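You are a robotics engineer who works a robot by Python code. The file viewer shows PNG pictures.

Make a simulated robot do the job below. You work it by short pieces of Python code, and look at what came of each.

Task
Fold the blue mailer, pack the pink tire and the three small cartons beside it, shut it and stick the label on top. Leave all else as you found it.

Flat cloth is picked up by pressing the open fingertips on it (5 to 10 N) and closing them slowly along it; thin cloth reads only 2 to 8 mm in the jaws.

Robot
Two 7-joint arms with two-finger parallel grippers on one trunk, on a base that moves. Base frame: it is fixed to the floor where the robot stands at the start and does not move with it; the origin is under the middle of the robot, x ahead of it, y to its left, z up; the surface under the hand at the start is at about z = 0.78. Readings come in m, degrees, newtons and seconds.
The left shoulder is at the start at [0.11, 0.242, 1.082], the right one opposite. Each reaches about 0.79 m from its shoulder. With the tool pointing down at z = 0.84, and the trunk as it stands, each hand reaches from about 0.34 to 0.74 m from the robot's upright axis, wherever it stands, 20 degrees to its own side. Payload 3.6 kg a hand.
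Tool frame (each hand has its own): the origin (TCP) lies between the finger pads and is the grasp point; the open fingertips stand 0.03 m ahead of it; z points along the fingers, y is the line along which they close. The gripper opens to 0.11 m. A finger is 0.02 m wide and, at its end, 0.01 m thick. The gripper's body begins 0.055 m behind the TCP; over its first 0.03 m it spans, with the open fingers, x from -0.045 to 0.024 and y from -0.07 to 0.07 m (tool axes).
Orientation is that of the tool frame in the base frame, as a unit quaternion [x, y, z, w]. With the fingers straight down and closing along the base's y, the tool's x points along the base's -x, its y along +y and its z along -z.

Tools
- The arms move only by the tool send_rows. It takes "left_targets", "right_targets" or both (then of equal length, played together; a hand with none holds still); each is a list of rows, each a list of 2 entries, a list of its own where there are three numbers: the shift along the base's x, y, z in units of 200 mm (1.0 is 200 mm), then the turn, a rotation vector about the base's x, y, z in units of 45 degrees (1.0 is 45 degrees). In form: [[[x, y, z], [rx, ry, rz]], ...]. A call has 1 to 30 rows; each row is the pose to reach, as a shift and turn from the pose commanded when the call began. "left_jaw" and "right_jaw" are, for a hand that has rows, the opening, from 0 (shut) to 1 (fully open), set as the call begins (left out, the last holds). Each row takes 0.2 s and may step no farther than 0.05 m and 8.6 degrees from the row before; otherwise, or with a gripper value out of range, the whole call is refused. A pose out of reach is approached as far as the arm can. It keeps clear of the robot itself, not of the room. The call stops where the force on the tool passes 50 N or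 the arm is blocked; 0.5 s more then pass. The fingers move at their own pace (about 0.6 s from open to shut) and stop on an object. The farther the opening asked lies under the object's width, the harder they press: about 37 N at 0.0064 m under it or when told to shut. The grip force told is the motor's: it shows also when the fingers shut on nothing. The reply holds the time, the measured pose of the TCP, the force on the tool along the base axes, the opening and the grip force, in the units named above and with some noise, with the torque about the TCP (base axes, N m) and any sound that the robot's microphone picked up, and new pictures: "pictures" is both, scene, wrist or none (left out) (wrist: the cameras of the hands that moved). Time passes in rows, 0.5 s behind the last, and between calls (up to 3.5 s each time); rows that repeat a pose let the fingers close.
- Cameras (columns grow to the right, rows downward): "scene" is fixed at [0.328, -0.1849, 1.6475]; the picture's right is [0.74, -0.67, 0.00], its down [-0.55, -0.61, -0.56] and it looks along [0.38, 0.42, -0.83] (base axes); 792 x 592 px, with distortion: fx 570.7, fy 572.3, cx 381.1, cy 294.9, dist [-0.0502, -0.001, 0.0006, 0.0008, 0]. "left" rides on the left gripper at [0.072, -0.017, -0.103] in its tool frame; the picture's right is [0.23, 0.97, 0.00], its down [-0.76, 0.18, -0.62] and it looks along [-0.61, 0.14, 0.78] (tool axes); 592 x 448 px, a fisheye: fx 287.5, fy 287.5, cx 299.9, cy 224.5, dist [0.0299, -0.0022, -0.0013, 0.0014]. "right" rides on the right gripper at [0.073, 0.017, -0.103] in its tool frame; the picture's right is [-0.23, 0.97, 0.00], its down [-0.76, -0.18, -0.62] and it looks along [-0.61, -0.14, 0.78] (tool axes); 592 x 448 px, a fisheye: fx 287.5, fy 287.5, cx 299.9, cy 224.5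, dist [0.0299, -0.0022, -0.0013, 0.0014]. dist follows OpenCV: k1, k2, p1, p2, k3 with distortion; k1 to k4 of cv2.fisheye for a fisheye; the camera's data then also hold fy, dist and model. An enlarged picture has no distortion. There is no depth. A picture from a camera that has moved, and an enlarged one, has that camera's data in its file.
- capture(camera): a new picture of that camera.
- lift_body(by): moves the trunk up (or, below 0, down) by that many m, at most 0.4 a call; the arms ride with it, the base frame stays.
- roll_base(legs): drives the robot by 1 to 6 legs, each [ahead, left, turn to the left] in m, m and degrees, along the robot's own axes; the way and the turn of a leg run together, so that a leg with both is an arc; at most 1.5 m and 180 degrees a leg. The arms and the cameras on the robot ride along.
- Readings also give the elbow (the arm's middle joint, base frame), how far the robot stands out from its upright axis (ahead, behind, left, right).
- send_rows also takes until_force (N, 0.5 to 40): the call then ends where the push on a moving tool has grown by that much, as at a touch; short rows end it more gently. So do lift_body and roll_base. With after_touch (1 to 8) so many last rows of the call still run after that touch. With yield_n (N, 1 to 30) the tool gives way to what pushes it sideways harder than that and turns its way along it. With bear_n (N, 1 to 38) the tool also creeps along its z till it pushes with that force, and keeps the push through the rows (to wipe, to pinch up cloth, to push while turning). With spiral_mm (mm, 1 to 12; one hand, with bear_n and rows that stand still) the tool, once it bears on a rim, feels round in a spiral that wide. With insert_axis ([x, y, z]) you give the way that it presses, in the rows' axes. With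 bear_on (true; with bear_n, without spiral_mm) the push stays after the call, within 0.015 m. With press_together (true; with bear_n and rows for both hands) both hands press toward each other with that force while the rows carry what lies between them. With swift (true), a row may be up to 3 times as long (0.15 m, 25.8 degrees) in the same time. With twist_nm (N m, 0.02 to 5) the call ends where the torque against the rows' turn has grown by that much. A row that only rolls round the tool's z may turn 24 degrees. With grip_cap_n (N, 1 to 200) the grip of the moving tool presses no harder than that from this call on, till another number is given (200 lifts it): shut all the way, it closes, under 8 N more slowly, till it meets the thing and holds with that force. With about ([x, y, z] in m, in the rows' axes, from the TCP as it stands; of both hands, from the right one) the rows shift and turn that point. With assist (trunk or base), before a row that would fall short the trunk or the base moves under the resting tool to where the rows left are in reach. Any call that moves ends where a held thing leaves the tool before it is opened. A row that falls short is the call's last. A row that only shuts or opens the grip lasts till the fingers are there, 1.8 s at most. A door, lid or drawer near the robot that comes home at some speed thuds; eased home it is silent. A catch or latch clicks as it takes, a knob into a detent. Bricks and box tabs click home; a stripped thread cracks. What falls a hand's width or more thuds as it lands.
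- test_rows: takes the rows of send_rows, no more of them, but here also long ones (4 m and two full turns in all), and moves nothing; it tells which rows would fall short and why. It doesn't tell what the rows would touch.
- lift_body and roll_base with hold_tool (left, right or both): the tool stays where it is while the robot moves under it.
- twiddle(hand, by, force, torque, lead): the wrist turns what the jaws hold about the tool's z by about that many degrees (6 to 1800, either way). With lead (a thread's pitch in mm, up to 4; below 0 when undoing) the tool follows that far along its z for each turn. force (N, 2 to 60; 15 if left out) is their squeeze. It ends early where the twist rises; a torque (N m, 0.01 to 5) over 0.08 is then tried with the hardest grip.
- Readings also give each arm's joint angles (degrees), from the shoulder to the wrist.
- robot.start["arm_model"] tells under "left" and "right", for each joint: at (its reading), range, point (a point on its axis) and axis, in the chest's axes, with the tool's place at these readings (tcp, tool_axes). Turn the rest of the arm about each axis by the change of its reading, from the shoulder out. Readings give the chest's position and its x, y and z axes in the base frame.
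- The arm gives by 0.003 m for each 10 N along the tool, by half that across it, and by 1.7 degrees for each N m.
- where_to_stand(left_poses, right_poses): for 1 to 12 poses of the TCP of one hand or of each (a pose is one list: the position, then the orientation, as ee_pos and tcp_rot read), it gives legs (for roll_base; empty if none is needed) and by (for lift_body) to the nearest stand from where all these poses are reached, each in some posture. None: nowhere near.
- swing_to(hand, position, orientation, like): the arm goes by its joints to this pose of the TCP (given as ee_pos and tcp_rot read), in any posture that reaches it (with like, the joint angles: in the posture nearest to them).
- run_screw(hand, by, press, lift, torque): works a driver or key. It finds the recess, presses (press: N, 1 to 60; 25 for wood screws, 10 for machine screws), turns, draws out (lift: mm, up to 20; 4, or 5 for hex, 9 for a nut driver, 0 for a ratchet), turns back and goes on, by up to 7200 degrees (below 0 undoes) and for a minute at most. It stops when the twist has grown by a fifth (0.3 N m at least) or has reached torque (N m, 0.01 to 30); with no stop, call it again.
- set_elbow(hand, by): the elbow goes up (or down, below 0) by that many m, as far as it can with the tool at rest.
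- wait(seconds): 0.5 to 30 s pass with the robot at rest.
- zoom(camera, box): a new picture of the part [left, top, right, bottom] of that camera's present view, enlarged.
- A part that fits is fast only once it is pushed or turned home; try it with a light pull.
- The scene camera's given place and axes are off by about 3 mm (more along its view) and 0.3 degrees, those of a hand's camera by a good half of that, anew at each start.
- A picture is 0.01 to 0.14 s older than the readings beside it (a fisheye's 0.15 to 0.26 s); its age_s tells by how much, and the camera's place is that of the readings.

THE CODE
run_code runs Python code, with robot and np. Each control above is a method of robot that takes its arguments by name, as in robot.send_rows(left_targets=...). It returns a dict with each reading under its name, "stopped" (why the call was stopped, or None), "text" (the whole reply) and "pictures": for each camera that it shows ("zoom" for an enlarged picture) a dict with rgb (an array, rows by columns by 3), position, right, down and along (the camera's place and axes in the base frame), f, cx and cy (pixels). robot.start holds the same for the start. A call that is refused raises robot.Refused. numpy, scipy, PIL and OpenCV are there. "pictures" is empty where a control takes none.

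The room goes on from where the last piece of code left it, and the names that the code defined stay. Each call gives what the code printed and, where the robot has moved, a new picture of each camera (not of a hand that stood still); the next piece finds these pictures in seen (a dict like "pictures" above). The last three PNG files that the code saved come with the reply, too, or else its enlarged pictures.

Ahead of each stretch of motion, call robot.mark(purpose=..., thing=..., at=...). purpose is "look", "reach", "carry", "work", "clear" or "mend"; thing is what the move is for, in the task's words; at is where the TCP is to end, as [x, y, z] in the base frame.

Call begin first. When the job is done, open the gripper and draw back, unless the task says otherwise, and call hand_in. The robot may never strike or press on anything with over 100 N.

Request:
begin()

```text
The code runs in /workdir/runs/start0.
time: 0.0
left_ee_pos: [0.486, 0.3273, 0.9157]
left_tcp_rot: [-0.001, 1.0, 0.0, 0.0]
left_ft_force: [-1.0, 0.4, -1.2]
left_moment: [-0.02, 0.02, 0.01]
left_finger_gap: 0.1101
left_gripper_force: 0.1
left_joint angles: [86.1, 63.4, -62.5, 111.5, 132.8, -129.3, 92.3]
left_elbow: [0.2701, 0.507, 1.0429]
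right_ee_pos: [0.4457, -0.0994, 1.003]
right_tcp_rot: [0.0, 1.0, 0.0, -0.001]
right_ft_force: [0.7, -0.6, 0.2]
right_moment: [-0.01, 0.01, 0.0]
right_finger_gap: 0.11
right_gripper_force: 0.1
right_joint angles: [130.9, 30.9, -99.1, 112.9, -100.0, 103.9, -133.3]
right_elbow: [0.365, -0.3793, 1.2044]
trunk travel left (down, up): [-0.2, 0.563]
robot x, y, heading: [-0.0024, -0.0024, -0.2]
stands out: [0.539, 0.27, 0.583, 0.44]
chest position: [0.0917, -0.0003, 1.0865]
chest axes: [[0.9678, 0.0, -0.2519], [0.0, 1.0, -0.0001], [0.2519, 0.0001, 0.9678]]
at 0 s; pictures: scene, right, left
```

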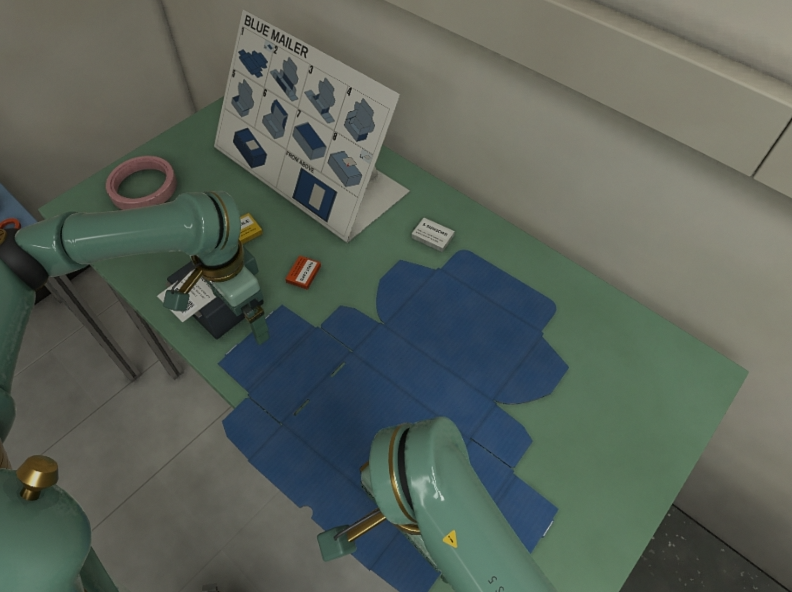

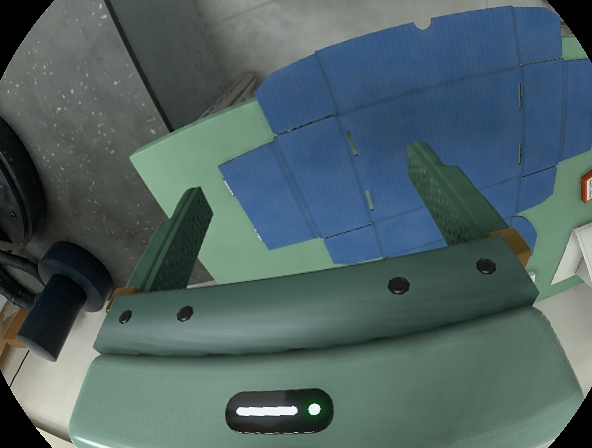

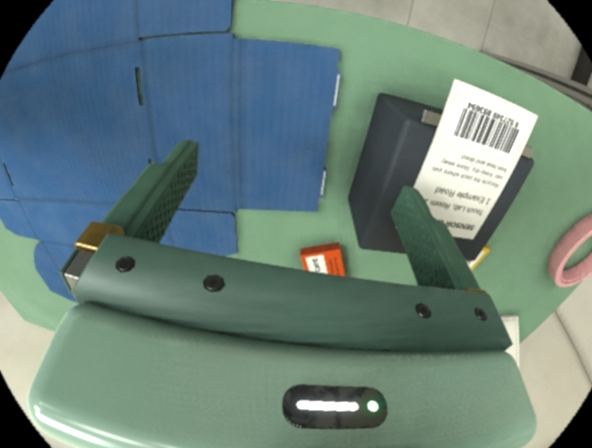

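```python
print(robot.start.keys())
for k,v in robot.start['pictures'].items():
    print(k,{a:b for a,b in v.items() if a!='rgb'})
from PIL import Image
def sv(name,p):
    Image.fromarray(p['rgb'] if isinstance(p,dict) else p).save(name+'.png')
z=robot.zoom(camera='scene',box=[205,0,415,250]); sv('a',z['pictures']['zoom']); print(z['pictures']['zoom']['rgb'].shape,z['text'])
z=robot.zoom(camera='scene',box=[220,30,320,130]); sv('b',z['pictures']['zoom'])
z=robot.zoom(camera='scene',box=[290,60,390,160]); sv('c',z['pictures']['zoom'])
```

```text
dict_keys(['stopped', 'text', 'time', 'left_ee_pos', 'left_tcp_rot', 'left_ft_force', 'left_moment', 'left_finger_gap', 'left_gripper_force', 'left_joint angles', 'left_elbow', 'right_ee_pos', 'right_tcp_rot', 'right_ft_force', 'right_moment', 'right_finger_gap', 'right_gripper_force', 'right_joint angles', 'right_elbow', 'trunk travel left (down, up)', 'robot x, y, heading', 'stands out', 'chest position', 'chest axes', 'pictures', 'arm_model'])
scene {'position': array([ 0.328 , -0.1849,  1.6475]), 'right': array([ 0.743 , -0.6693,  0.    ]), 'down': array([-0.5532, -0.6141, -0.5629]), 'along': array([ 0.3767,  0.4182, -0.8266]), 'f': 570.7, 'cx': 381.1, 'cy': 294.9, 'fy': 572.3, 'dist': array([-0.0502, -0.001 ,  0.0006,  0.0008,  0.    ]), 'model': 'radial', 'age_s': 0.13}
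right {'position': array([ 0.3723, -0.0809,  1.1065]), 'right': array([2.279e-01, 9.737e-01, 1.000e-04]), 'down': array([ 0.7622, -0.1785,  0.6223]), 'along': array([ 0.6058, -0.1417, -0.7829]), 'f': 287.5, 'cx': 299.9, 'cy': 224.5, 'fy': 287.5, 'dist': array([ 0.0299, -0.0022, -0.0013,  0.0014]), 'model': 'fisheye', 'age_s': 0.164}
left {'position': array([0.4148, 0.3114, 1.0185]), 'right': array([-2.291e-01,  9.734e-01,  2.000e-04]), 'down': array([0.761 , 0.179 , 0.6235]), 'along': array([ 0.6069,  0.143 , -0.7818]), 'f': 287.5, 'cx': 299.9, 'cy': 224.5, 'fy': 287.5, 'dist': array([ 0.0299, -0.0022, -0.0013,  0.0014]), 'model': 'fisheye', 'age_s': 0.211}
(588, 792, 3) 2.30 times; it has an f, cx and cy of its own
at 0 s; pictures: a.png, b.png, c.png
```

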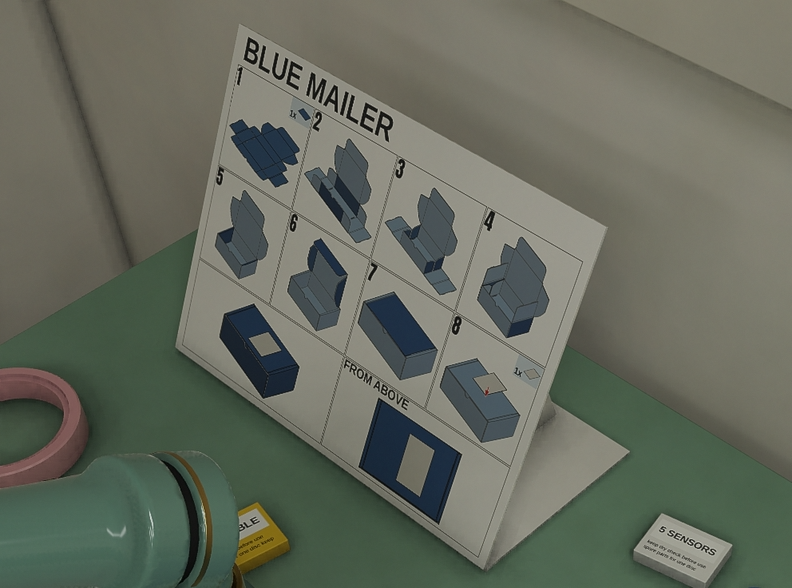

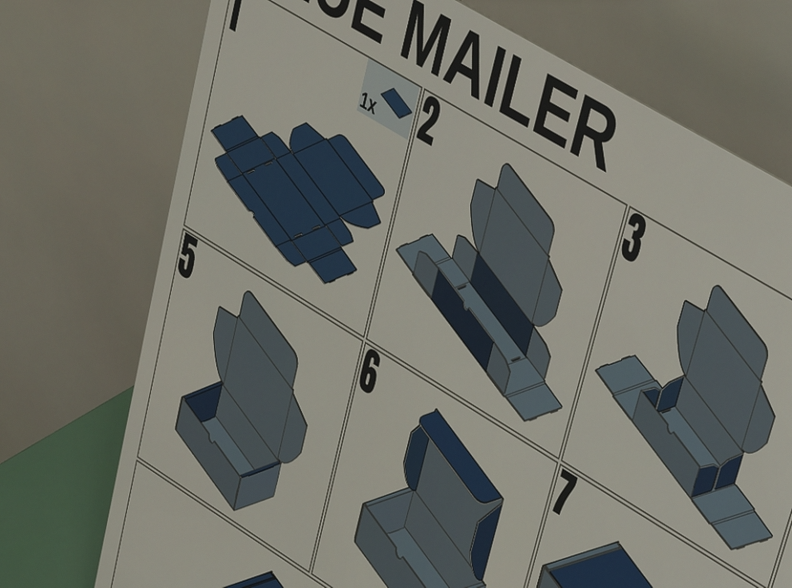

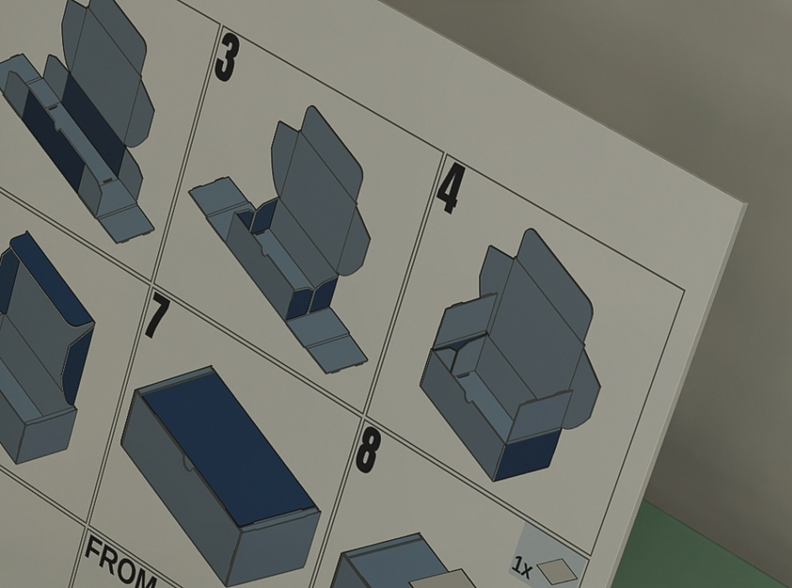

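```python
z=robot.zoom(camera='scene',box=[215,75,305,180]); sv('a',z['pictures']['zoom'])
z=robot.zoom(camera='scene',box=[280,110,380,230]); sv('b',z['pictures']['zoom'])
z=robot.zoom(camera='scene',box=[90,140,340,350]); sv('c',z['pictures']['zoom'])
print(robot.start['arm_model'])
```

```text
{'left': {'at': [86.06, 63.4, -62.53, 111.51, 132.79, -129.3, 92.3], 'range': [[-66.0, 170.0], [-23.0, 147.0], [-147.0, 147.0], [2.0, 144.0], [-164.0, 164.0], [-164.0, 164.0], [-172.0, 172.0]], 'point': [[0.0193, 0.1736, 0.0002], [0.0192, 0.2416, 0.0002], [0.0611, 0.3253, -0.0027], [0.1826, 0.509, 0.0025], [0.259, 0.4647, 0.0419], [0.3769, 0.3282, 0.1181], [0.3907, 0.3282, 0.0649]], 'axis': [[0.0, -1.0, -0.0001], [0.0681, -0.0001, 0.9977], [-0.4466, -0.8942, 0.0304], [0.3511, -0.2064, -0.9133], [-0.6019, 0.6974, -0.3891], [-0.9634, 0.0341, 0.2659], [-0.2521, 0.0001, 0.9677]], 'slides': [False, False, False, False, False, False, False], 'tcp': [0.4247, 0.3281, -0.0658], 'tool_axes': [[-0.9677, -0.0009, -0.2521], [-0.0008, 1.0, -0.0003], [0.2521, -0.0001, -0.9677]]}, 'right': {'at': [130.85, 30.93, -99.07, 112.87, -99.99, 103.87, -133.26], 'range': [[-66.0, 170.0], [-23.0, 147.0], [-147.0, 147.0], [2.0, 144.0], [-164.0, 164.0], [-164.0, 164.0], [-172.0, 172.0]], 'point': [[0.0193, -0.1738, 0.0001], [0.0193, -0.2418, 0.0001], [0.08, -0.2899, 0.0527], [0.2358, -0.3775, 0.1815], [0.2769, -0.2914, 0.197], [0.3153, -0.0994, 0.1927], [0.3292, -0.0994, 0.1395]], 'axis': [[0.0, -1.0, -0.0001], [0.6546, 0.0001, -0.756], [0.6485, -0.514, 0.5614], [-0.5852, 0.1351, 0.7996], [0.1966, 0.9802, -0.0218], [-0.4847, 0.5932, -0.6428], [0.2515, -0.0001, -0.9679]], 'slides': [False, False, False, False, False, False, False], 'tcp': [0.3631, -0.0994, 0.0088], 'tool_axes': [[-0.9679, -0.0002, -0.2515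], [-0.0002, 1.0, -0.0002], [0.2515, -0.0001, -0.9679]]}}
at 0 s; pictures: a.png, b.png, c.png
```

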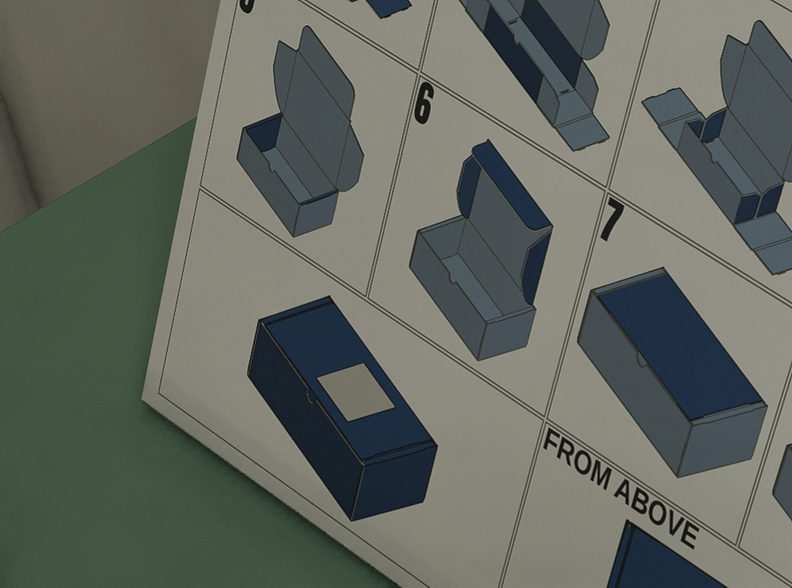

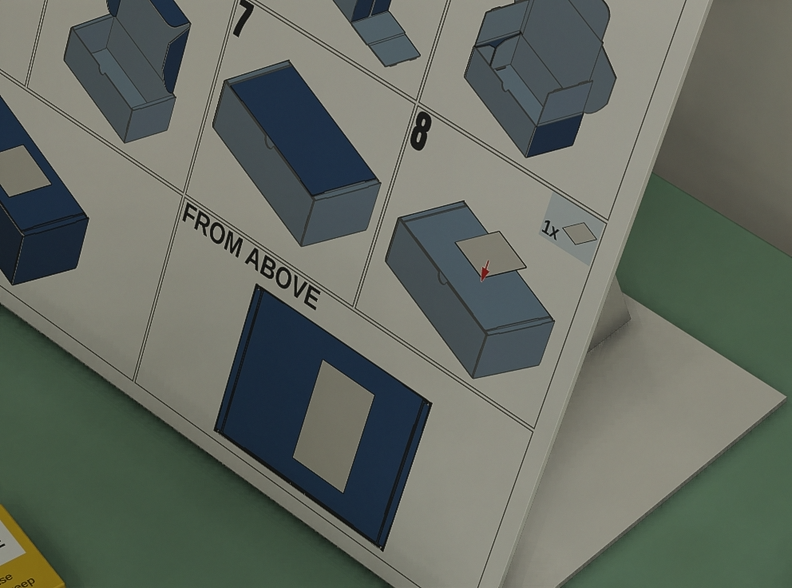

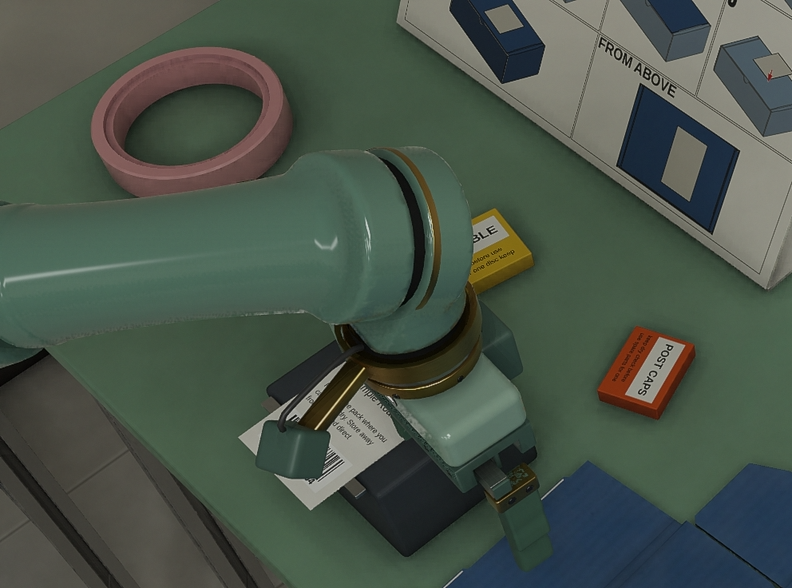

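```python
import cv2
from scipy.spatial.transform import Rotation as Rot
def camR(p): return np.array([p['right'],p['down'],p['along']])
def proj(p,P):
    P=np.asarray(P,float); sh=P.shape[:-1]; P=P.reshape(-1,3)
    c=(P-p['position'])@camR(p).T
    f=p['f']; fy=p.get('fy',f); m=p.get('model')
    x=c[:,0]/c[:,2]; y=c[:,1]/c[:,2]
    if m=='fisheye':
        k=p['dist']; r=np.hypot(c[:,0],c[:,1])+1e-12; th=np.arctan2(r,c[:,2])
        td=th*(1+k[0]*th**2+k[1]*th**4+k[2]*th**6+k[3]*th**8)
        x=td*c[:,0]/r; y=td*c[:,1]/r
    elif m=='radial':
        k1,k2,p1,p2,k3=p['dist']; r2=x*x+y*y; s=1+k1*r2+k2*r2**2+k3*r2**3
        x,y=x*s+2*p1*x*y+p2*(r2+2*x*x), y*s+p1*(r2+2*y*y)+2*p2*x*y
    return np.stack([f*x+p['cx'],fy*y+p['cy']],-1).reshape(sh+(2,))
def ray(p,uv):
    f=p['f']; fy=p.get('fy',f); m=p.get('model')
    K=np.array([[f,0,p['cx']],[0,fy,p['cy']],[0,0,1.]])
    pt=np.array(uv,float).reshape(1,1,2)
    if m=='fisheye':
        x=(uv[0]-p['cx'])/f; y=(uv[1]-p['cy'])/fy; td=np.hypot(x,y)+1e-12; th=td; k=p['dist']
        for _ in range(20): th=td/(1+k[0]*th**2+k[1]*th**4+k[2]*th**6+k[3]*th**8)
        d=np.array([np.sin(th)*x/td,np.sin(th)*y/td,np.cos(th)])
    elif m=='radial':
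        q=cv2.undistortPoints(pt,K,np.array(p['dist'],float)).ravel(); d=np.array([q[0],q[1],1])
    else: d=np.array([(uv[0]-p['cx'])/f,(uv[1]-p['cy'])/fy,1])
    d=d@camR(p); return d/np.linalg.norm(d)
def bp(p,uv,z=0.78):
    d=ray(p,uv); return p['position']+d*(z-p['position'][2])/d[2]
def bpl(p,uv,p0,n):
    d=ray(p,uv); n=np.array(n,float); return p['position']+d*((np.array(p0)-p['position'])@n)/(d@n)
def tri(obs):
    A=np.zeros((3,3)); b=np.zeros(3)
    for p,uv in obs:
        d=ray(p,uv); M=np.eye(3)-np.outer(d,d); A+=M; b+=M@p['position']
    X=np.linalg.solve(A,b)
    return X,[np.linalg.norm(np.cross(X-p['position'],ray(p,uv))) for p,uv in obs]
def rect(p,x0,x1,y0,y1,z=0.78,res=0.001,grid=0.05,gain=1.5):
    # picture: up = +x, left = +y
    xs=np.arange(x1,x0,-res); ys=np.arange(y1,y0,-res)
    X,Y=np.meshgrid(xs,ys,indexing='ij')
    uv=proj(p,np.stack([X,Y,np.full_like(X,z)],-1)).astype(np.float32)
    im=cv2.remap(p['rgb'],uv[...,0],uv[...,1],cv2.INTER_CUBIC)
    im=np.clip(im*float(gain),0,255).astype(np.uint8)
    if grid:
        for x in np.arange(np.ceil(x0/grid)*grid,x1,grid):
            r=int(round((x1-x)/res)); cv2.line(im,(0,r),(12,r),(255,255,0),1); cv2.putText(im,'%.2f'%x,(14,r+4),0,0.35,(255,255,0),1)
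        for y in np.arange(np.ceil(y0/grid)*grid,y1,grid):
            c=int(round((y1-y)/res)); cv2.line(im,(c,0),(c,12),(255,255,0),1); cv2.putText(im,'%.2f'%y,(c-14,24),0,0.35,(255,255,0),1)
    return im
S0=robot.start['pictures']
sv('a',rect(S0['scene'],0.25,1.05,-0.35,0.9))
sv('b',rect(S0['right'],0.25,0.85,-0.35,0.45))
sv('c',rect(S0['left'],0.25,0.85,0.0,0.8,gain=1))
```

```text
at 0 s; pictures: a.png, b.png, c.png
```

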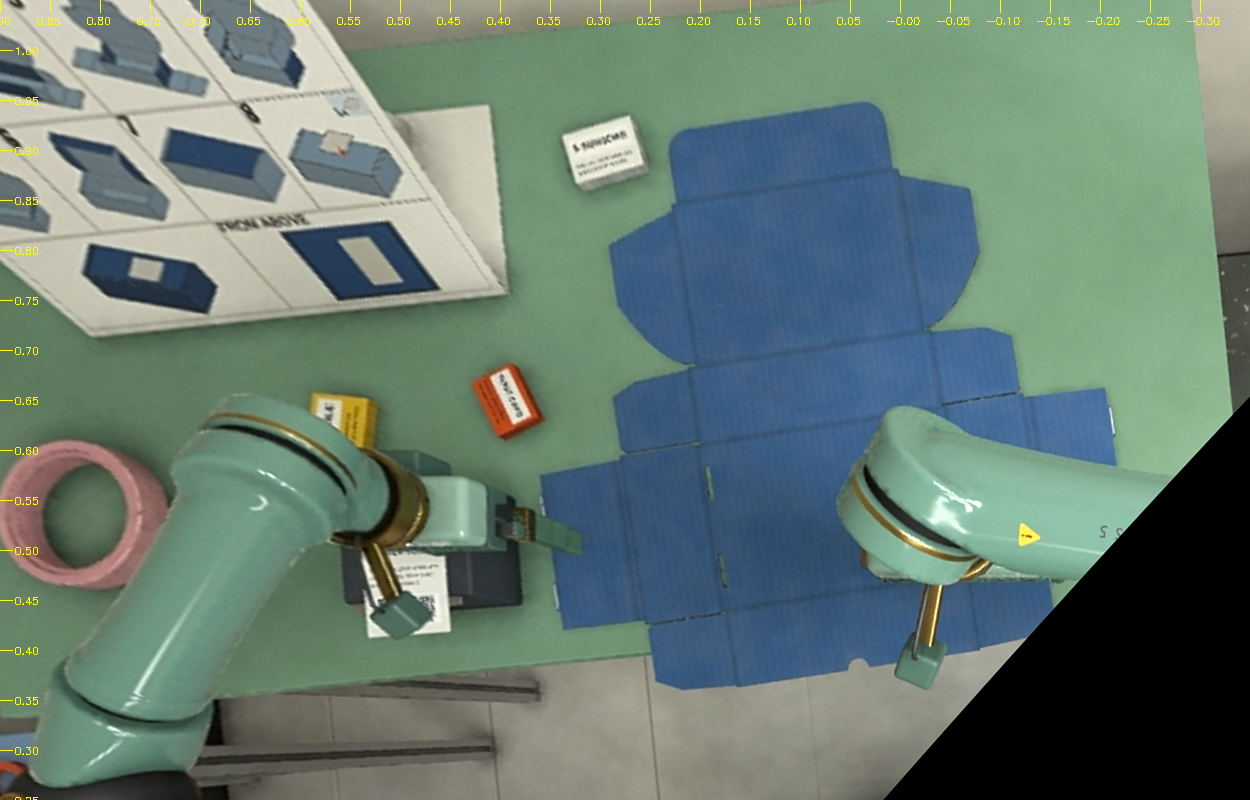

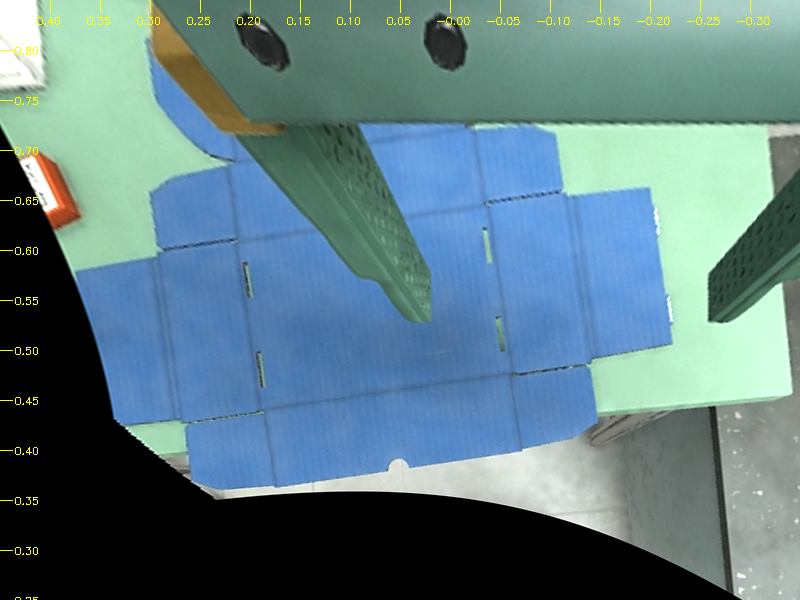

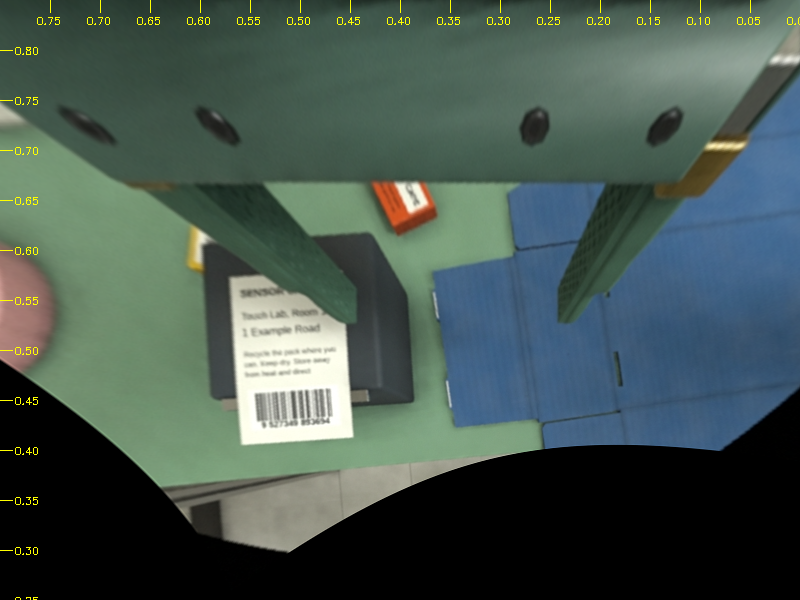

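```python
def zoomat(cam,P,half=50,base=None):
    b=base or robot.capture(camera=cam)['pictures'][cam]
    u,v=proj(b,P); H,W=b['rgb'].shape[:2]
    hw=half; hh=half*0.75
    u=min(max(u,hw),W-hw); v=min(max(v,hh),H-hh)
    return robot.zoom(camera=cam,box=[int(u-hw),int(v-hh),int(u+hw),int(v+hh)])['pictures']['zoom']
def mosaic(cam,boxes,org,ang,a0,a1,b0,b1,z=0.78,res=0.0005,gain=1.6):
    # frame: a ahead (rotated by ang), b left
    ca,sa=np.cos(np.radians(ang)),np.sin(np.radians(ang))
    A,B=np.meshgrid(np.arange(a1,a0,-res),np.arange(b1,b0,-res),indexing='ij')
    P=np.stack([org[0]+A*ca-B*sa,org[1]+A*sa+B*ca,np.full_like(A,z)],-1)
    out=np.zeros(A.shape+(3,),np.uint8); best=np.full(A.shape,-1.)
    for p in boxes:
        uv=proj(p,P).astype(np.float32); H,W=p['rgb'].shape[:2]
        m=np.minimum(np.minimum(uv[...,0],W-1-uv[...,0]),np.minimum(uv[...,1],H-1-uv[...,1]))
        im=cv2.remap(p['rgb'],uv[...,0],uv[...,1],cv2.INTER_LINEAR)
        s=(m>best)&(m>0); out[s]=im[s]; best[s]=m[s]
    out=np.clip(out*gain,0,255).astype(np.uint8)
    g=0.02
    for x in np.arange(np.ceil(a0/g)*g,a1,g):
        r=int(round((a1-x)/res)); cv2.line(out,(0,r),(12,r),(255,255,0),1); cv2.putText(out,'%d'%round(x*1000),(14,r+4),0,0.35,(255,255,0),1)
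    for y in np.arange(np.ceil(b0/g)*g,b1,g):
        c=int(round((b1-y)/res)); cv2.line(out,(c,0),(c,12),(255,255,0),1); cv2.putText(out,'%d'%round(y*1000),(c-12,24),0,0.35,(255,255,0),1)
    return out
ZS=[]
for u in range(190,560,130):
    for v in range(230,560,100):
        ZS.append(robot.zoom(camera='scene',box=[u,min(v,472),u+160,min(v,472)+120])['pictures']['zoom'])
print({a:b for a,b in ZS[0].items() if a!='rgb'})
sv('a',mosaic('scene',ZS,(0.543,0.07),8.7,-0.19,0.43,-0.32,0.32,z=0.782))
ZR=[]
for u in range(200,560,120):
    for v in range(0,260,90):
        ZR.append(robot.zoom(camera='right',box=[min(u,432),v,min(u,432)+160,v+120])['pictures']['zoom'])
sv('b',mosaic('right',ZR,(0.543,0.07),8.7,-0.19,0.23,-0.32,0.32,z=0.782,gain=1.1))
```

```text
{'position': array([ 0.328 , -0.1849,  1.6475]), 'right': array([ 0.743 , -0.6693,  0.    ]), 'down': array([-0.5532, -0.6141, -0.5629]), 'along': array([ 0.3767,  0.4182, -0.8266]), 'f': 2783.0, 'cx': 941.1, 'cy': 318.0, 'age_s': 0.13}
at 0 s; pictures: a.png, b.png
```

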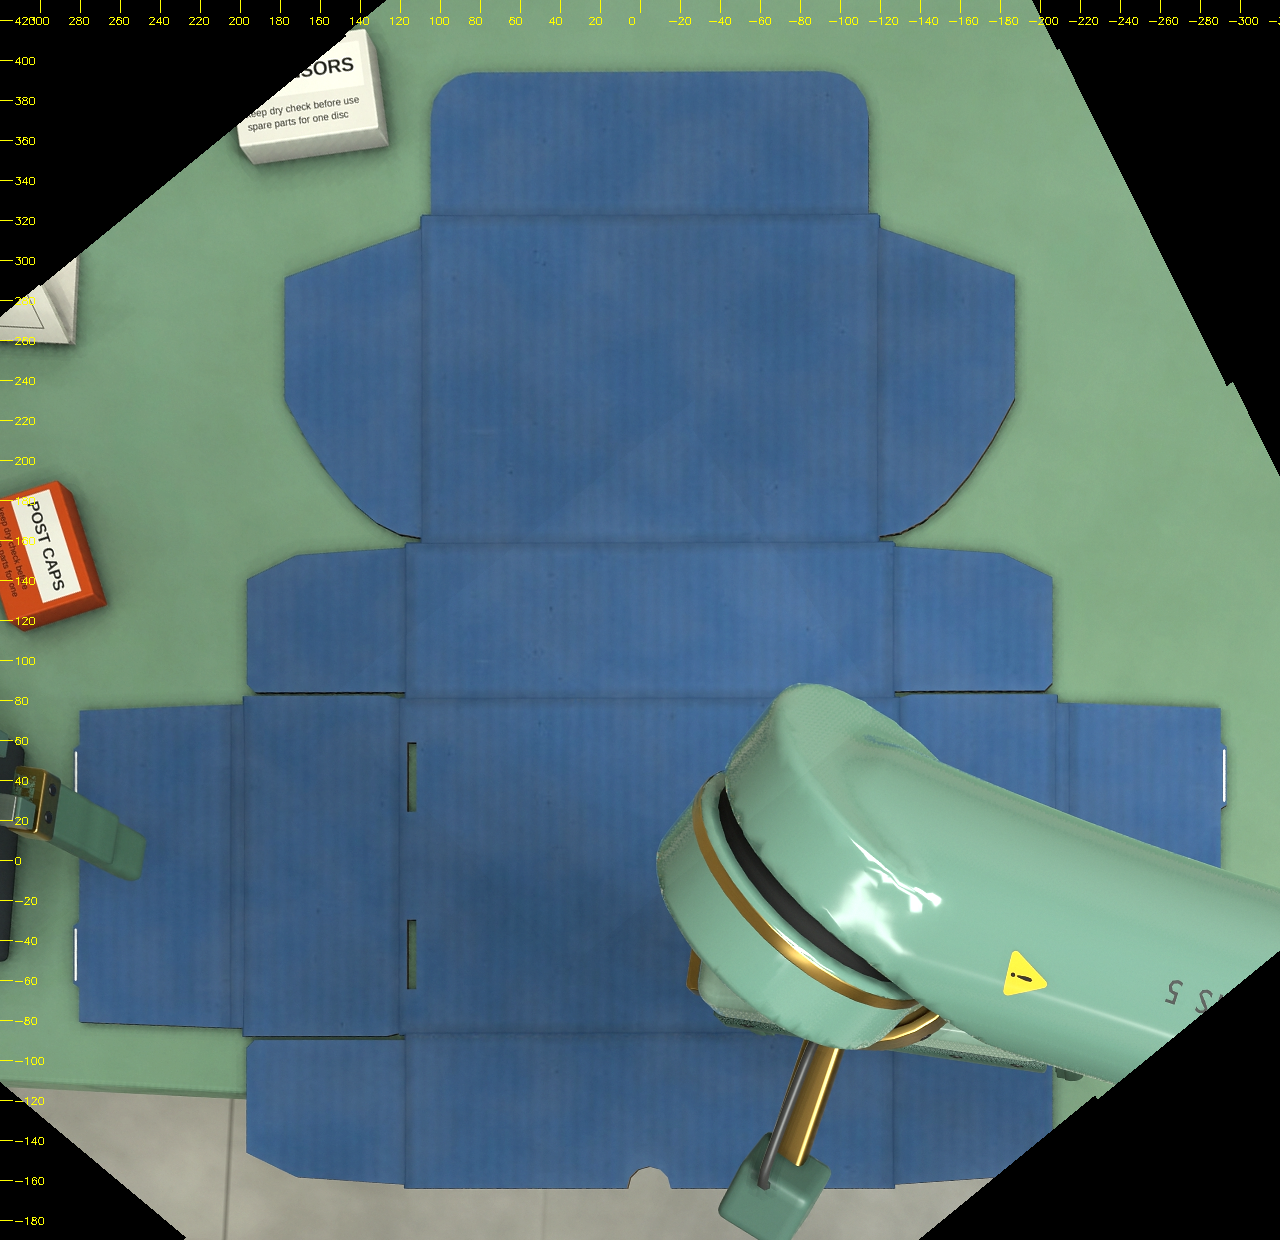

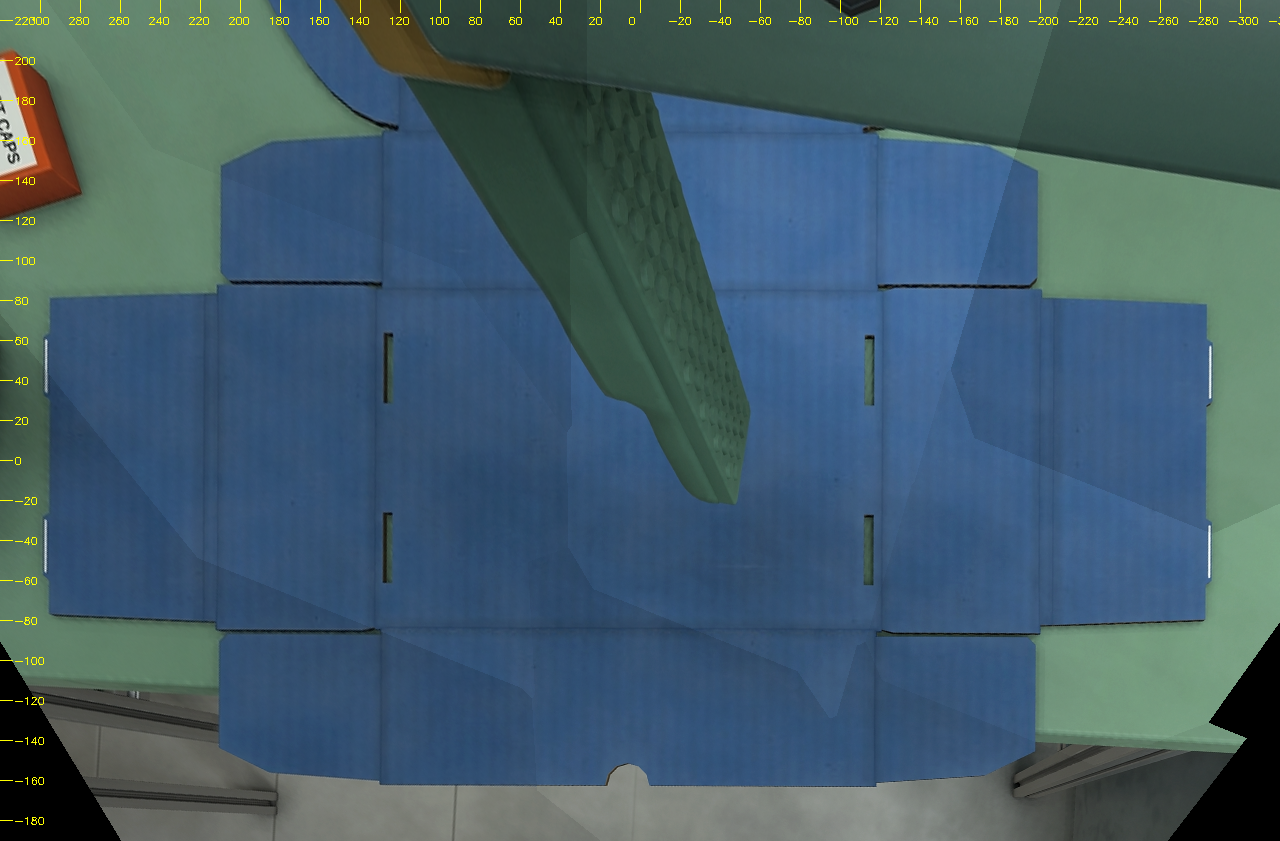

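```python
ZL=[]
for u in range(0,440,120):
    for v in range(0,200,90):
        ZL.append(robot.zoom(camera='left',box=[min(u,432),v,min(u,432)+160,v+120])['pictures']['zoom'])
sv('a',mosaic('left',ZL,(0.543,0.07),8.7,-0.19,0.23,-0.1,0.54,z=0.782,gain=1.1))
z=robot.zoom(camera='left',box=[330,50,570,290]); sv('b',z['pictures']['zoom'])
z=robot.zoom(camera='scene',box=[150,255,260,345]); sv('c',z['pictures']['zoom'])
```

```text
at 0 s; pictures: a.png, b.png, c.png
```

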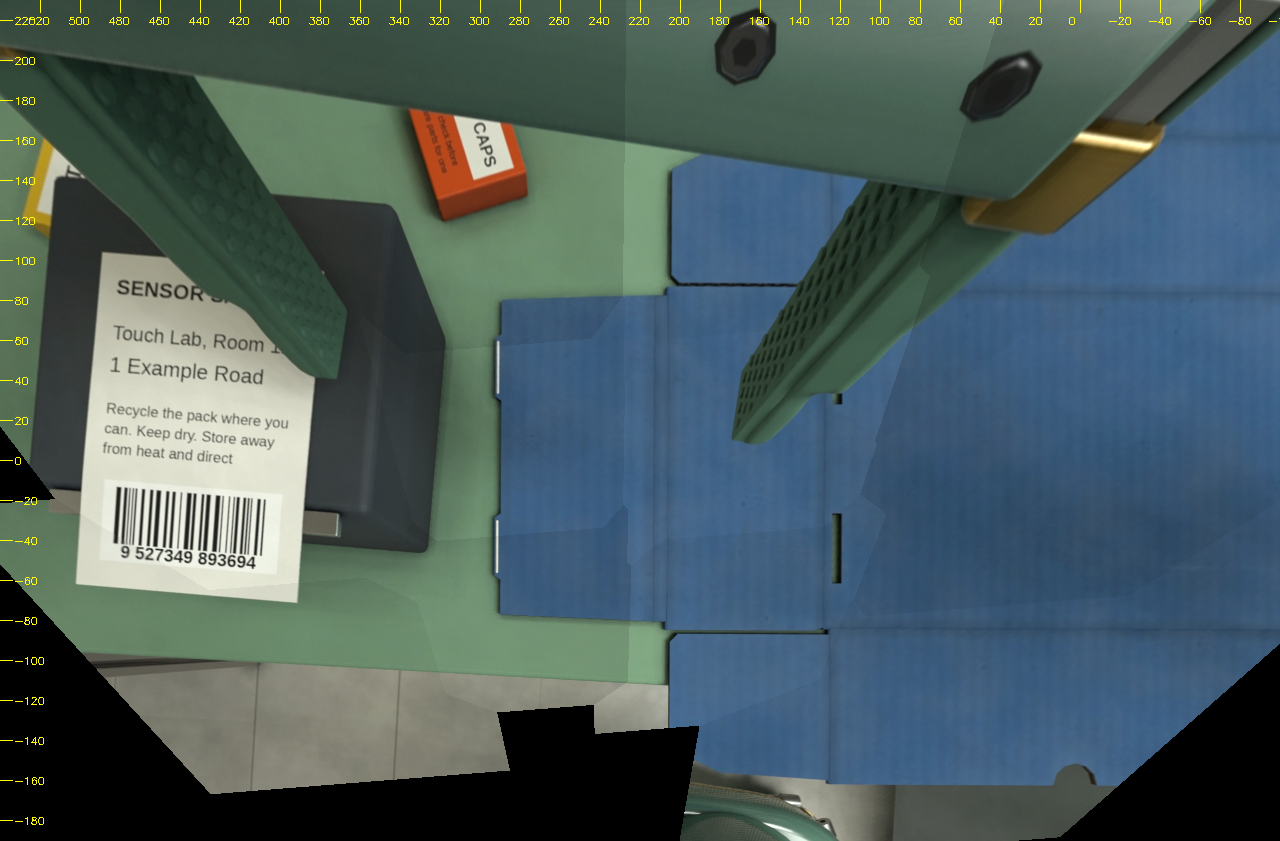

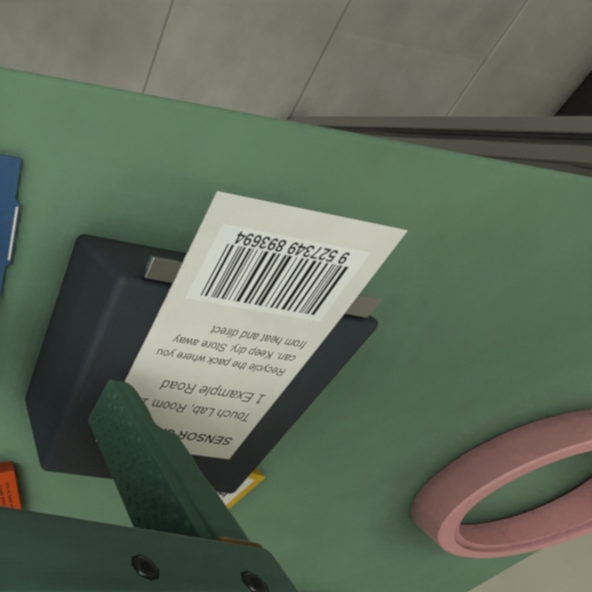

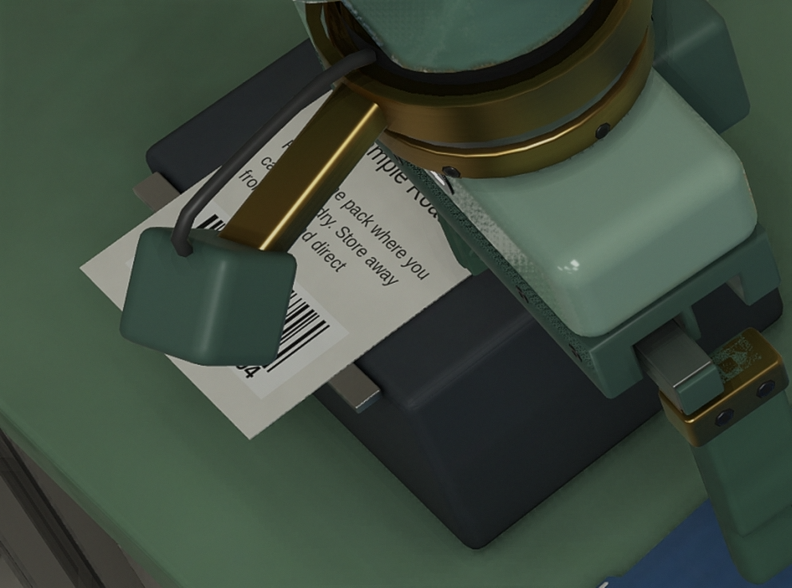

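```python
from scipy.optimize import least_squares
def mos2w(px,a1,b1,org=(0.543,0.07),ang=8.7,z=0.782,res=0.0005):
    a=a1-px[1]*res; b=b1-px[0]*res; ca,sa=np.cos(np.radians(ang)),np.sin(np.radians(ang))
    return np.array([org[0]+a*ca-b*sa,org[1]+a*sa+b*ca,z])
model=dict(sLF=(.0443,.1193),sLN=(-.0443,.1193),sRF=(.0443,-.1193),sRN=(-.0443,-.1193),notch=(-.1505,0),fl=(-.161,.1228),fr=(-.161,-.1228),
  iLN=(-.078,.2852),iLF=(.078,.2852),iRF=(.078,-.2852),iRN=(-.078,-.2852),lidL=(.326,.1145),lidR=(.326,-.1145))
obs={'scene':({'sLF':(411.5,777),'sLN':(411.5,954.5),'notch':(650,1167),'fl':(404,1188),'iLN':(80,1022),'iLF':(80,711),'iRF':(1221,708),'lidL':(421,215),'lidR':(879,213)},.43,.32),
'right':({'sLF':(388.5,368),'sLN':(387.5,547.5),'sRF':(869,370),'sRN':(868.5,550),'notch':(629,764),'fl':(380,784),'fr':(876,786),'iLN':(49,614),'iLF':(51,298),'iRF':(1206,304),'iRN':(1205,620)},.23,.32),
'left':({'sLN':(836.5,548),'notch':(1075,765),'fl':(826,783),'iLN':(499,613),'iLF':(501,300)},.23,.54)}
def resid(x):
    cx,cy,an,z,s=x[:5]; r=[]
    for i,(c,(o,a1,b1)) in enumerate(obs.items()):
        dp=x[5+6*i:8+6*i]; dr=x[8+6*i:11+6*i]; C=S0[c]['position']
        for k,px in o.items():
            d=Rot.from_rotvec(dr).apply(mos2w(px,a1,b1)-C); Q=C+dp+d*(z-C[2]-dp[2])/d[2]
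            a,b=np.array(model[k])*s
            r+=list((Q[:2]-[cx+a*np.cos(an)-b*np.sin(an),cy+a*np.sin(an)+b*np.cos(an)])/0.0005)
        k=1 if c=='scene' else 0.55
        r+=list(dp/(0.003*k))+list(dr/np.radians(0.3*k))
    return np.array(r)
x0=np.zeros(23); x0[:5]=[.543,.07,np.radians(8.7),.783,1]
so=least_squares(resid,x0); X=so.x
np.set_printoptions(precision=4,suppress=True,linewidth=160)
print(X[:5],np.degrees(X[2]),np.sqrt(np.diag(np.linalg.inv(so.jac.T@so.jac)))[:5]); print(X[5:].reshape(3,6)); print(np.abs(so.fun).max())
SC_DP=X[5:8].copy(); SC_DR=X[8:11].copy()
def fixs(p):
    q=dict(p); R=Rot.from_rotvec(SC_DR); q['position']=p['position']+SC_DP
    for k in ('right','down','along'): q[k]=R.apply(p[k])
    return q
z=robot.zoom(camera='left',box=[130,0,250,90]); sv('a',z['pictures']['zoom'])
z=robot.zoom(camera='right',box=[255,90,345,160]); sv('b',z['pictures']['zoom'])
z=robot.zoom(camera='scene',box=[0,330,330,592]); sv('c',z['pictures']['zoom'])
```

```text
[0.5421 0.0731 0.1475 0.7834 1.0038] 8.45111647370234 [0.0014 0.0012 0.002  0.0018 0.004 ]
[[-0.0017  0.0034  0.0017  0.006  -0.0014 -0.0044]
 [ 0.0008 -0.0004 -0.0006 -0.0022  0.0007 -0.0007]
 [-0.0003 -0.0006  0.      0.0012 -0.      0.002 ]]
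1.6333533863832905
at 0 s; pictures: a.png, b.png, c.png
```

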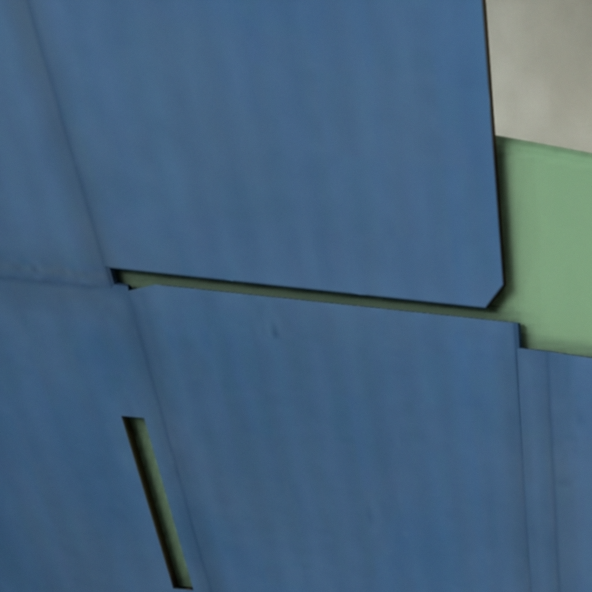

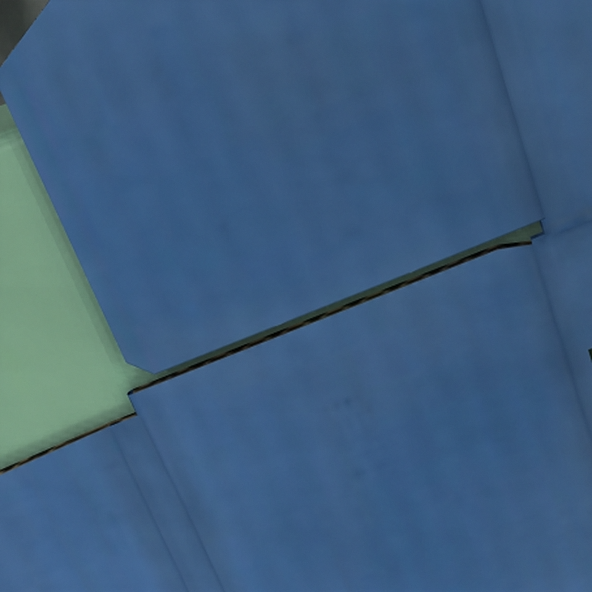

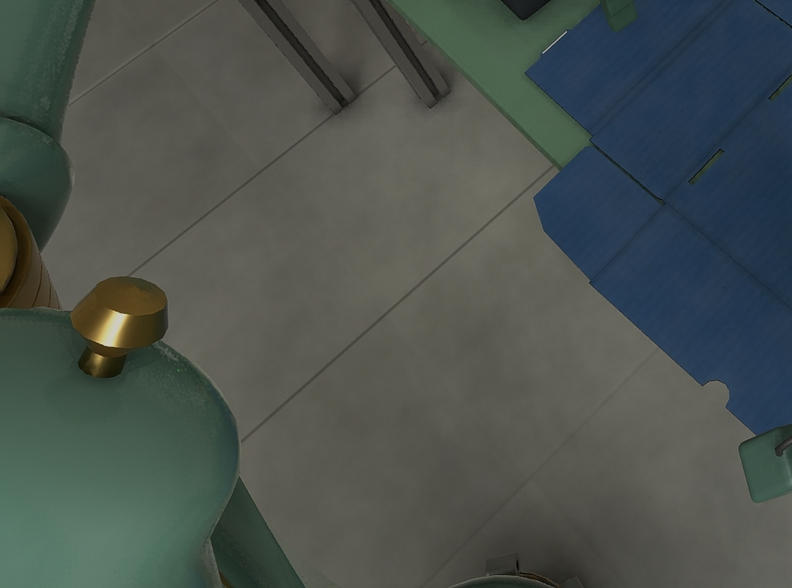

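```python
from scipy.spatial.transform import Slerp
from scipy.ndimage import uniform_filter1d
rad=np.radians
def U(v): v=np.array(v,float); return v/np.linalg.norm(v)
def tool(z,x=None,y=None):
    z=U(z)
    if x is not None:
        x=np.array(x,float); x=U(x-z*(x@z)); y=np.cross(z,x)
    else:
        y=np.array(y,float); y=U(y-z*(y@z)); x=np.cross(y,z)
    return Rot.from_matrix(np.stack([x,y,z],1))
class Frame:
    def __init__(s,o,yaw): s.o=np.array(o,float); s.yaw=yaw; s.R=Rot.from_euler('z',yaw,degrees=True)
    def p(s,v): return s.o+s.R.apply(np.array(v,float))
    def inv(s,P): return s.R.inv().apply(np.array(P,float)-s.o)
    def pose(s,v,R): return (s.p(v),s.R*R)
    def tip(s,v,R): return (s.p(np.array(v,float)-R.apply([0,0,0.03])),s.R*R)
B=Frame([0.5421,0.0731,0.782],8.45)
def rv(ax,deg): return Rot.from_rotvec(U(ax)*rad(deg))
def about(pose,c,ax,deg):
    R=rv(ax,deg); c=np.array(c,float); return (c+R.apply(pose[0]-c),R*pose[1])
last=dict(robot.start)
def meas(h,r=None):
    r=r or last; return (np.array(r[h+'_ee_pos']),Rot.from_quat(r[h+'_tcp_rot']))
cmd={h:meas(h) for h in('left','right')}
def dense(start,wps,vp=0.04,vr=7.6):
    T=[0];P=[start[0]];Q=[start[1]]
    for w in wps:
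        s=w[2] if len(w)>2 else 1.0
        dt=max(np.linalg.norm(w[0]-P[-1])/vp,np.degrees((w[1]*Q[-1].inv()).magnitude())/vr)/s
        T.append(T[-1]+max(dt,1e-3));P.append(np.array(w[0]));Q.append(w[1])
    return np.array(T),np.array(P),Q
def sample(T,P,Q,n=None,sm=1.0):
    Tt=T[-1]; n0=int(np.ceil(Tt+sm)); n=n or n0
    k=20; t=np.linspace(-sm/2-sm,Tt+sm/2+sm,int((Tt+3*sm)*k)+2); tc=np.clip(t,0,Tt)
    p=np.stack([np.interp(tc,T,P[:,i]) for i in range(3)],1)
    q=Slerp(T,Rot.concatenate(Q))(tc).as_quat()
    for i in range(1,len(q)):
        if q[i]@q[i-1]<0: q[i]*=-1
    w=max(1,int(sm*k))|1
    p=uniform_filter1d(p,w,axis=0,mode='nearest'); q=uniform_filter1d(q,w,axis=0,mode='nearest')
    ts=np.linspace(-sm/2,Tt+sm/2,n+1)[1:]
    out=[(np.array([np.interp(x,t,p[:,i]) for i in range(3)]),Rot.from_quat([np.interp(x,t,q[:,i]) for i in range(4)])) for x in ts]
    out[-1]=(P[-1],Q[-1]); return out
def plan(L=None,R=None,sm=1.0,start=None):
    st=start or cmd; d={h:dense(st[h],w) for h,w in(('left',L),('right',R)) if w}
    n=max(int(np.ceil(v[0][-1]+sm)) for v in d.values())
    return {h:sample(*v,n=n,sm=sm) for h,v in d.items()}
def rows(h,poses,st=None):
    p0,R0=st or cmd[h]
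    return [[((p[0]-p0)/0.2).tolist(),((p[1]*R0.inv()).as_rotvec()/rad(45)).tolist()] for p in poses]
def test(L=None,R=None):
    kw={h+'_targets':rows(h,w) for h,w in(('left',L),('right',R)) if w}
    r=robot.test_rows(**kw); print(r['text']); return r
def show(r=None,hs=('left','right')):
    r=r or last
    for h in hs:
        p,R=meas(h,r)
        print(h,'tcp',p,'tipB',B.inv(p+R.apply([0,0,.03])),'F_B',B.R.inv().apply(r[h+'_ft_force']).round(1),'M_B',B.R.inv().apply(r[h+'_moment']).round(2),'gap',r[h+'_finger_gap'],'err mm',((p-cmd[h][0])*1000).round(1),'deg %.1f'%np.degrees((R*cmd[h][1].inv()).magnitude()),'q',r[h+'_joint angles'])
def notes(r):
    for l in r['text'].split('\n'):
        if not any(l.startswith(k) for k in('left_','right_','time','trunk','robot x','stands','chest','at ')): print('  >>',l)
def send(pl,jl=None,jr=None,quiet=False,**kw):
    global last
    n=len(next(iter(pl.values()))); nch=int(np.ceil(n/30)); sz=int(np.ceil(n/nch))
    for i in range(0,n,sz):
        a={h+'_targets':rows(h,v[i:i+sz]) for h,v in pl.items()}
        if jl is not None and i==0: a['left_jaw']=jl/0.11
        if jr is not None and i==0: a['right_jaw']=jr/0.11
        r=robot.send_rows(**a,**kw); last=r; notes(r)
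        for h,v in pl.items():
            cmd[h]=v[i:i+sz][-1]; m=meas(h)
            if r['stopped'] or 'bear_n' in kw or 'yield_n' in kw or np.linalg.norm(m[0]-cmd[h][0])>0.006: cmd[h]=m
        if r['stopped']: print('STOPPED',r['stopped']); break
    if not quiet: show(r,list(pl))
    return r
def go(L=None,R=None,sm=1.0,**kw): return send(plan(L,R,sm),**kw)
def mark(purpose,thing,p): robot.mark(purpose=purpose,thing=thing,at=[float(x) for x in (p[0] if isinstance(p,tuple) else p)])
# front wall grip
def fgrip(psi,b,depth=0.024,camleft=True):
    z=np.array([np.cos(rad(psi)),-np.sin(rad(psi)),0]); x=np.array([np.sin(rad(psi)),np.cos(rad(psi)),0])*(1 if camleft else -1)
    return B.tip([-0.1615+depth,b,0],tool(z,x=x))
for psi,cl in((40,True),(40,False),(25,True)):
    g=fgrip(psi,0.08,camleft=cl); pre=(g[0]-g[1].apply([0,0,0.06]),g[1])
    w=[(pre[0]+[0,0.08,0.1],Slerp([0,1],Rot.concatenate([cmd['left'][1],g[1]]))(0.6)),pre,g]+[about(g,B.p([-0.0843,0,0]),B.R.apply([0,1,0]),t) for t in(30,60,90,110,130,145)]
    print(psi,cl); test(L=w)
print(bp(fixs(S0['scene']),(133,377),0),bp(fixs(S0['scene']),(176,375),0))
```

```text
40 True
left hand would fall short: row 1, 2, 3, 4, 5, 6 (row 1: joint 4 at its end (1 is at the shoulder); short by 0.115 m and 52.0 degrees; another posture of the arm reaches the last pose; with assist the robot looks for a place from which the rows are in reach)
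40 False
left hand would fall short: row 1, 2, 3, 4, 5, 9 (row 1: joint 4 at its end (1 is at the shoulder); short by 0.068 m and 23.0 degrees; another posture of the arm reaches the last pose; with assist the robot looks for a place from which the rows are in reach)
25 True
left hand would fall short: row 1, 2, 3, 4, 5, 6, 9 (row 1: joint 4 at its end (1 is at the shoulder); short by 0.125 m and 49.0 degrees; another posture of the arm reaches the last pose; with assist the robot looks for a place from which the rows are in reach)
[0.2783 0.9658 0.    ] [0.387  0.8775 0.    ]
at 0 s; pictures: scene
```

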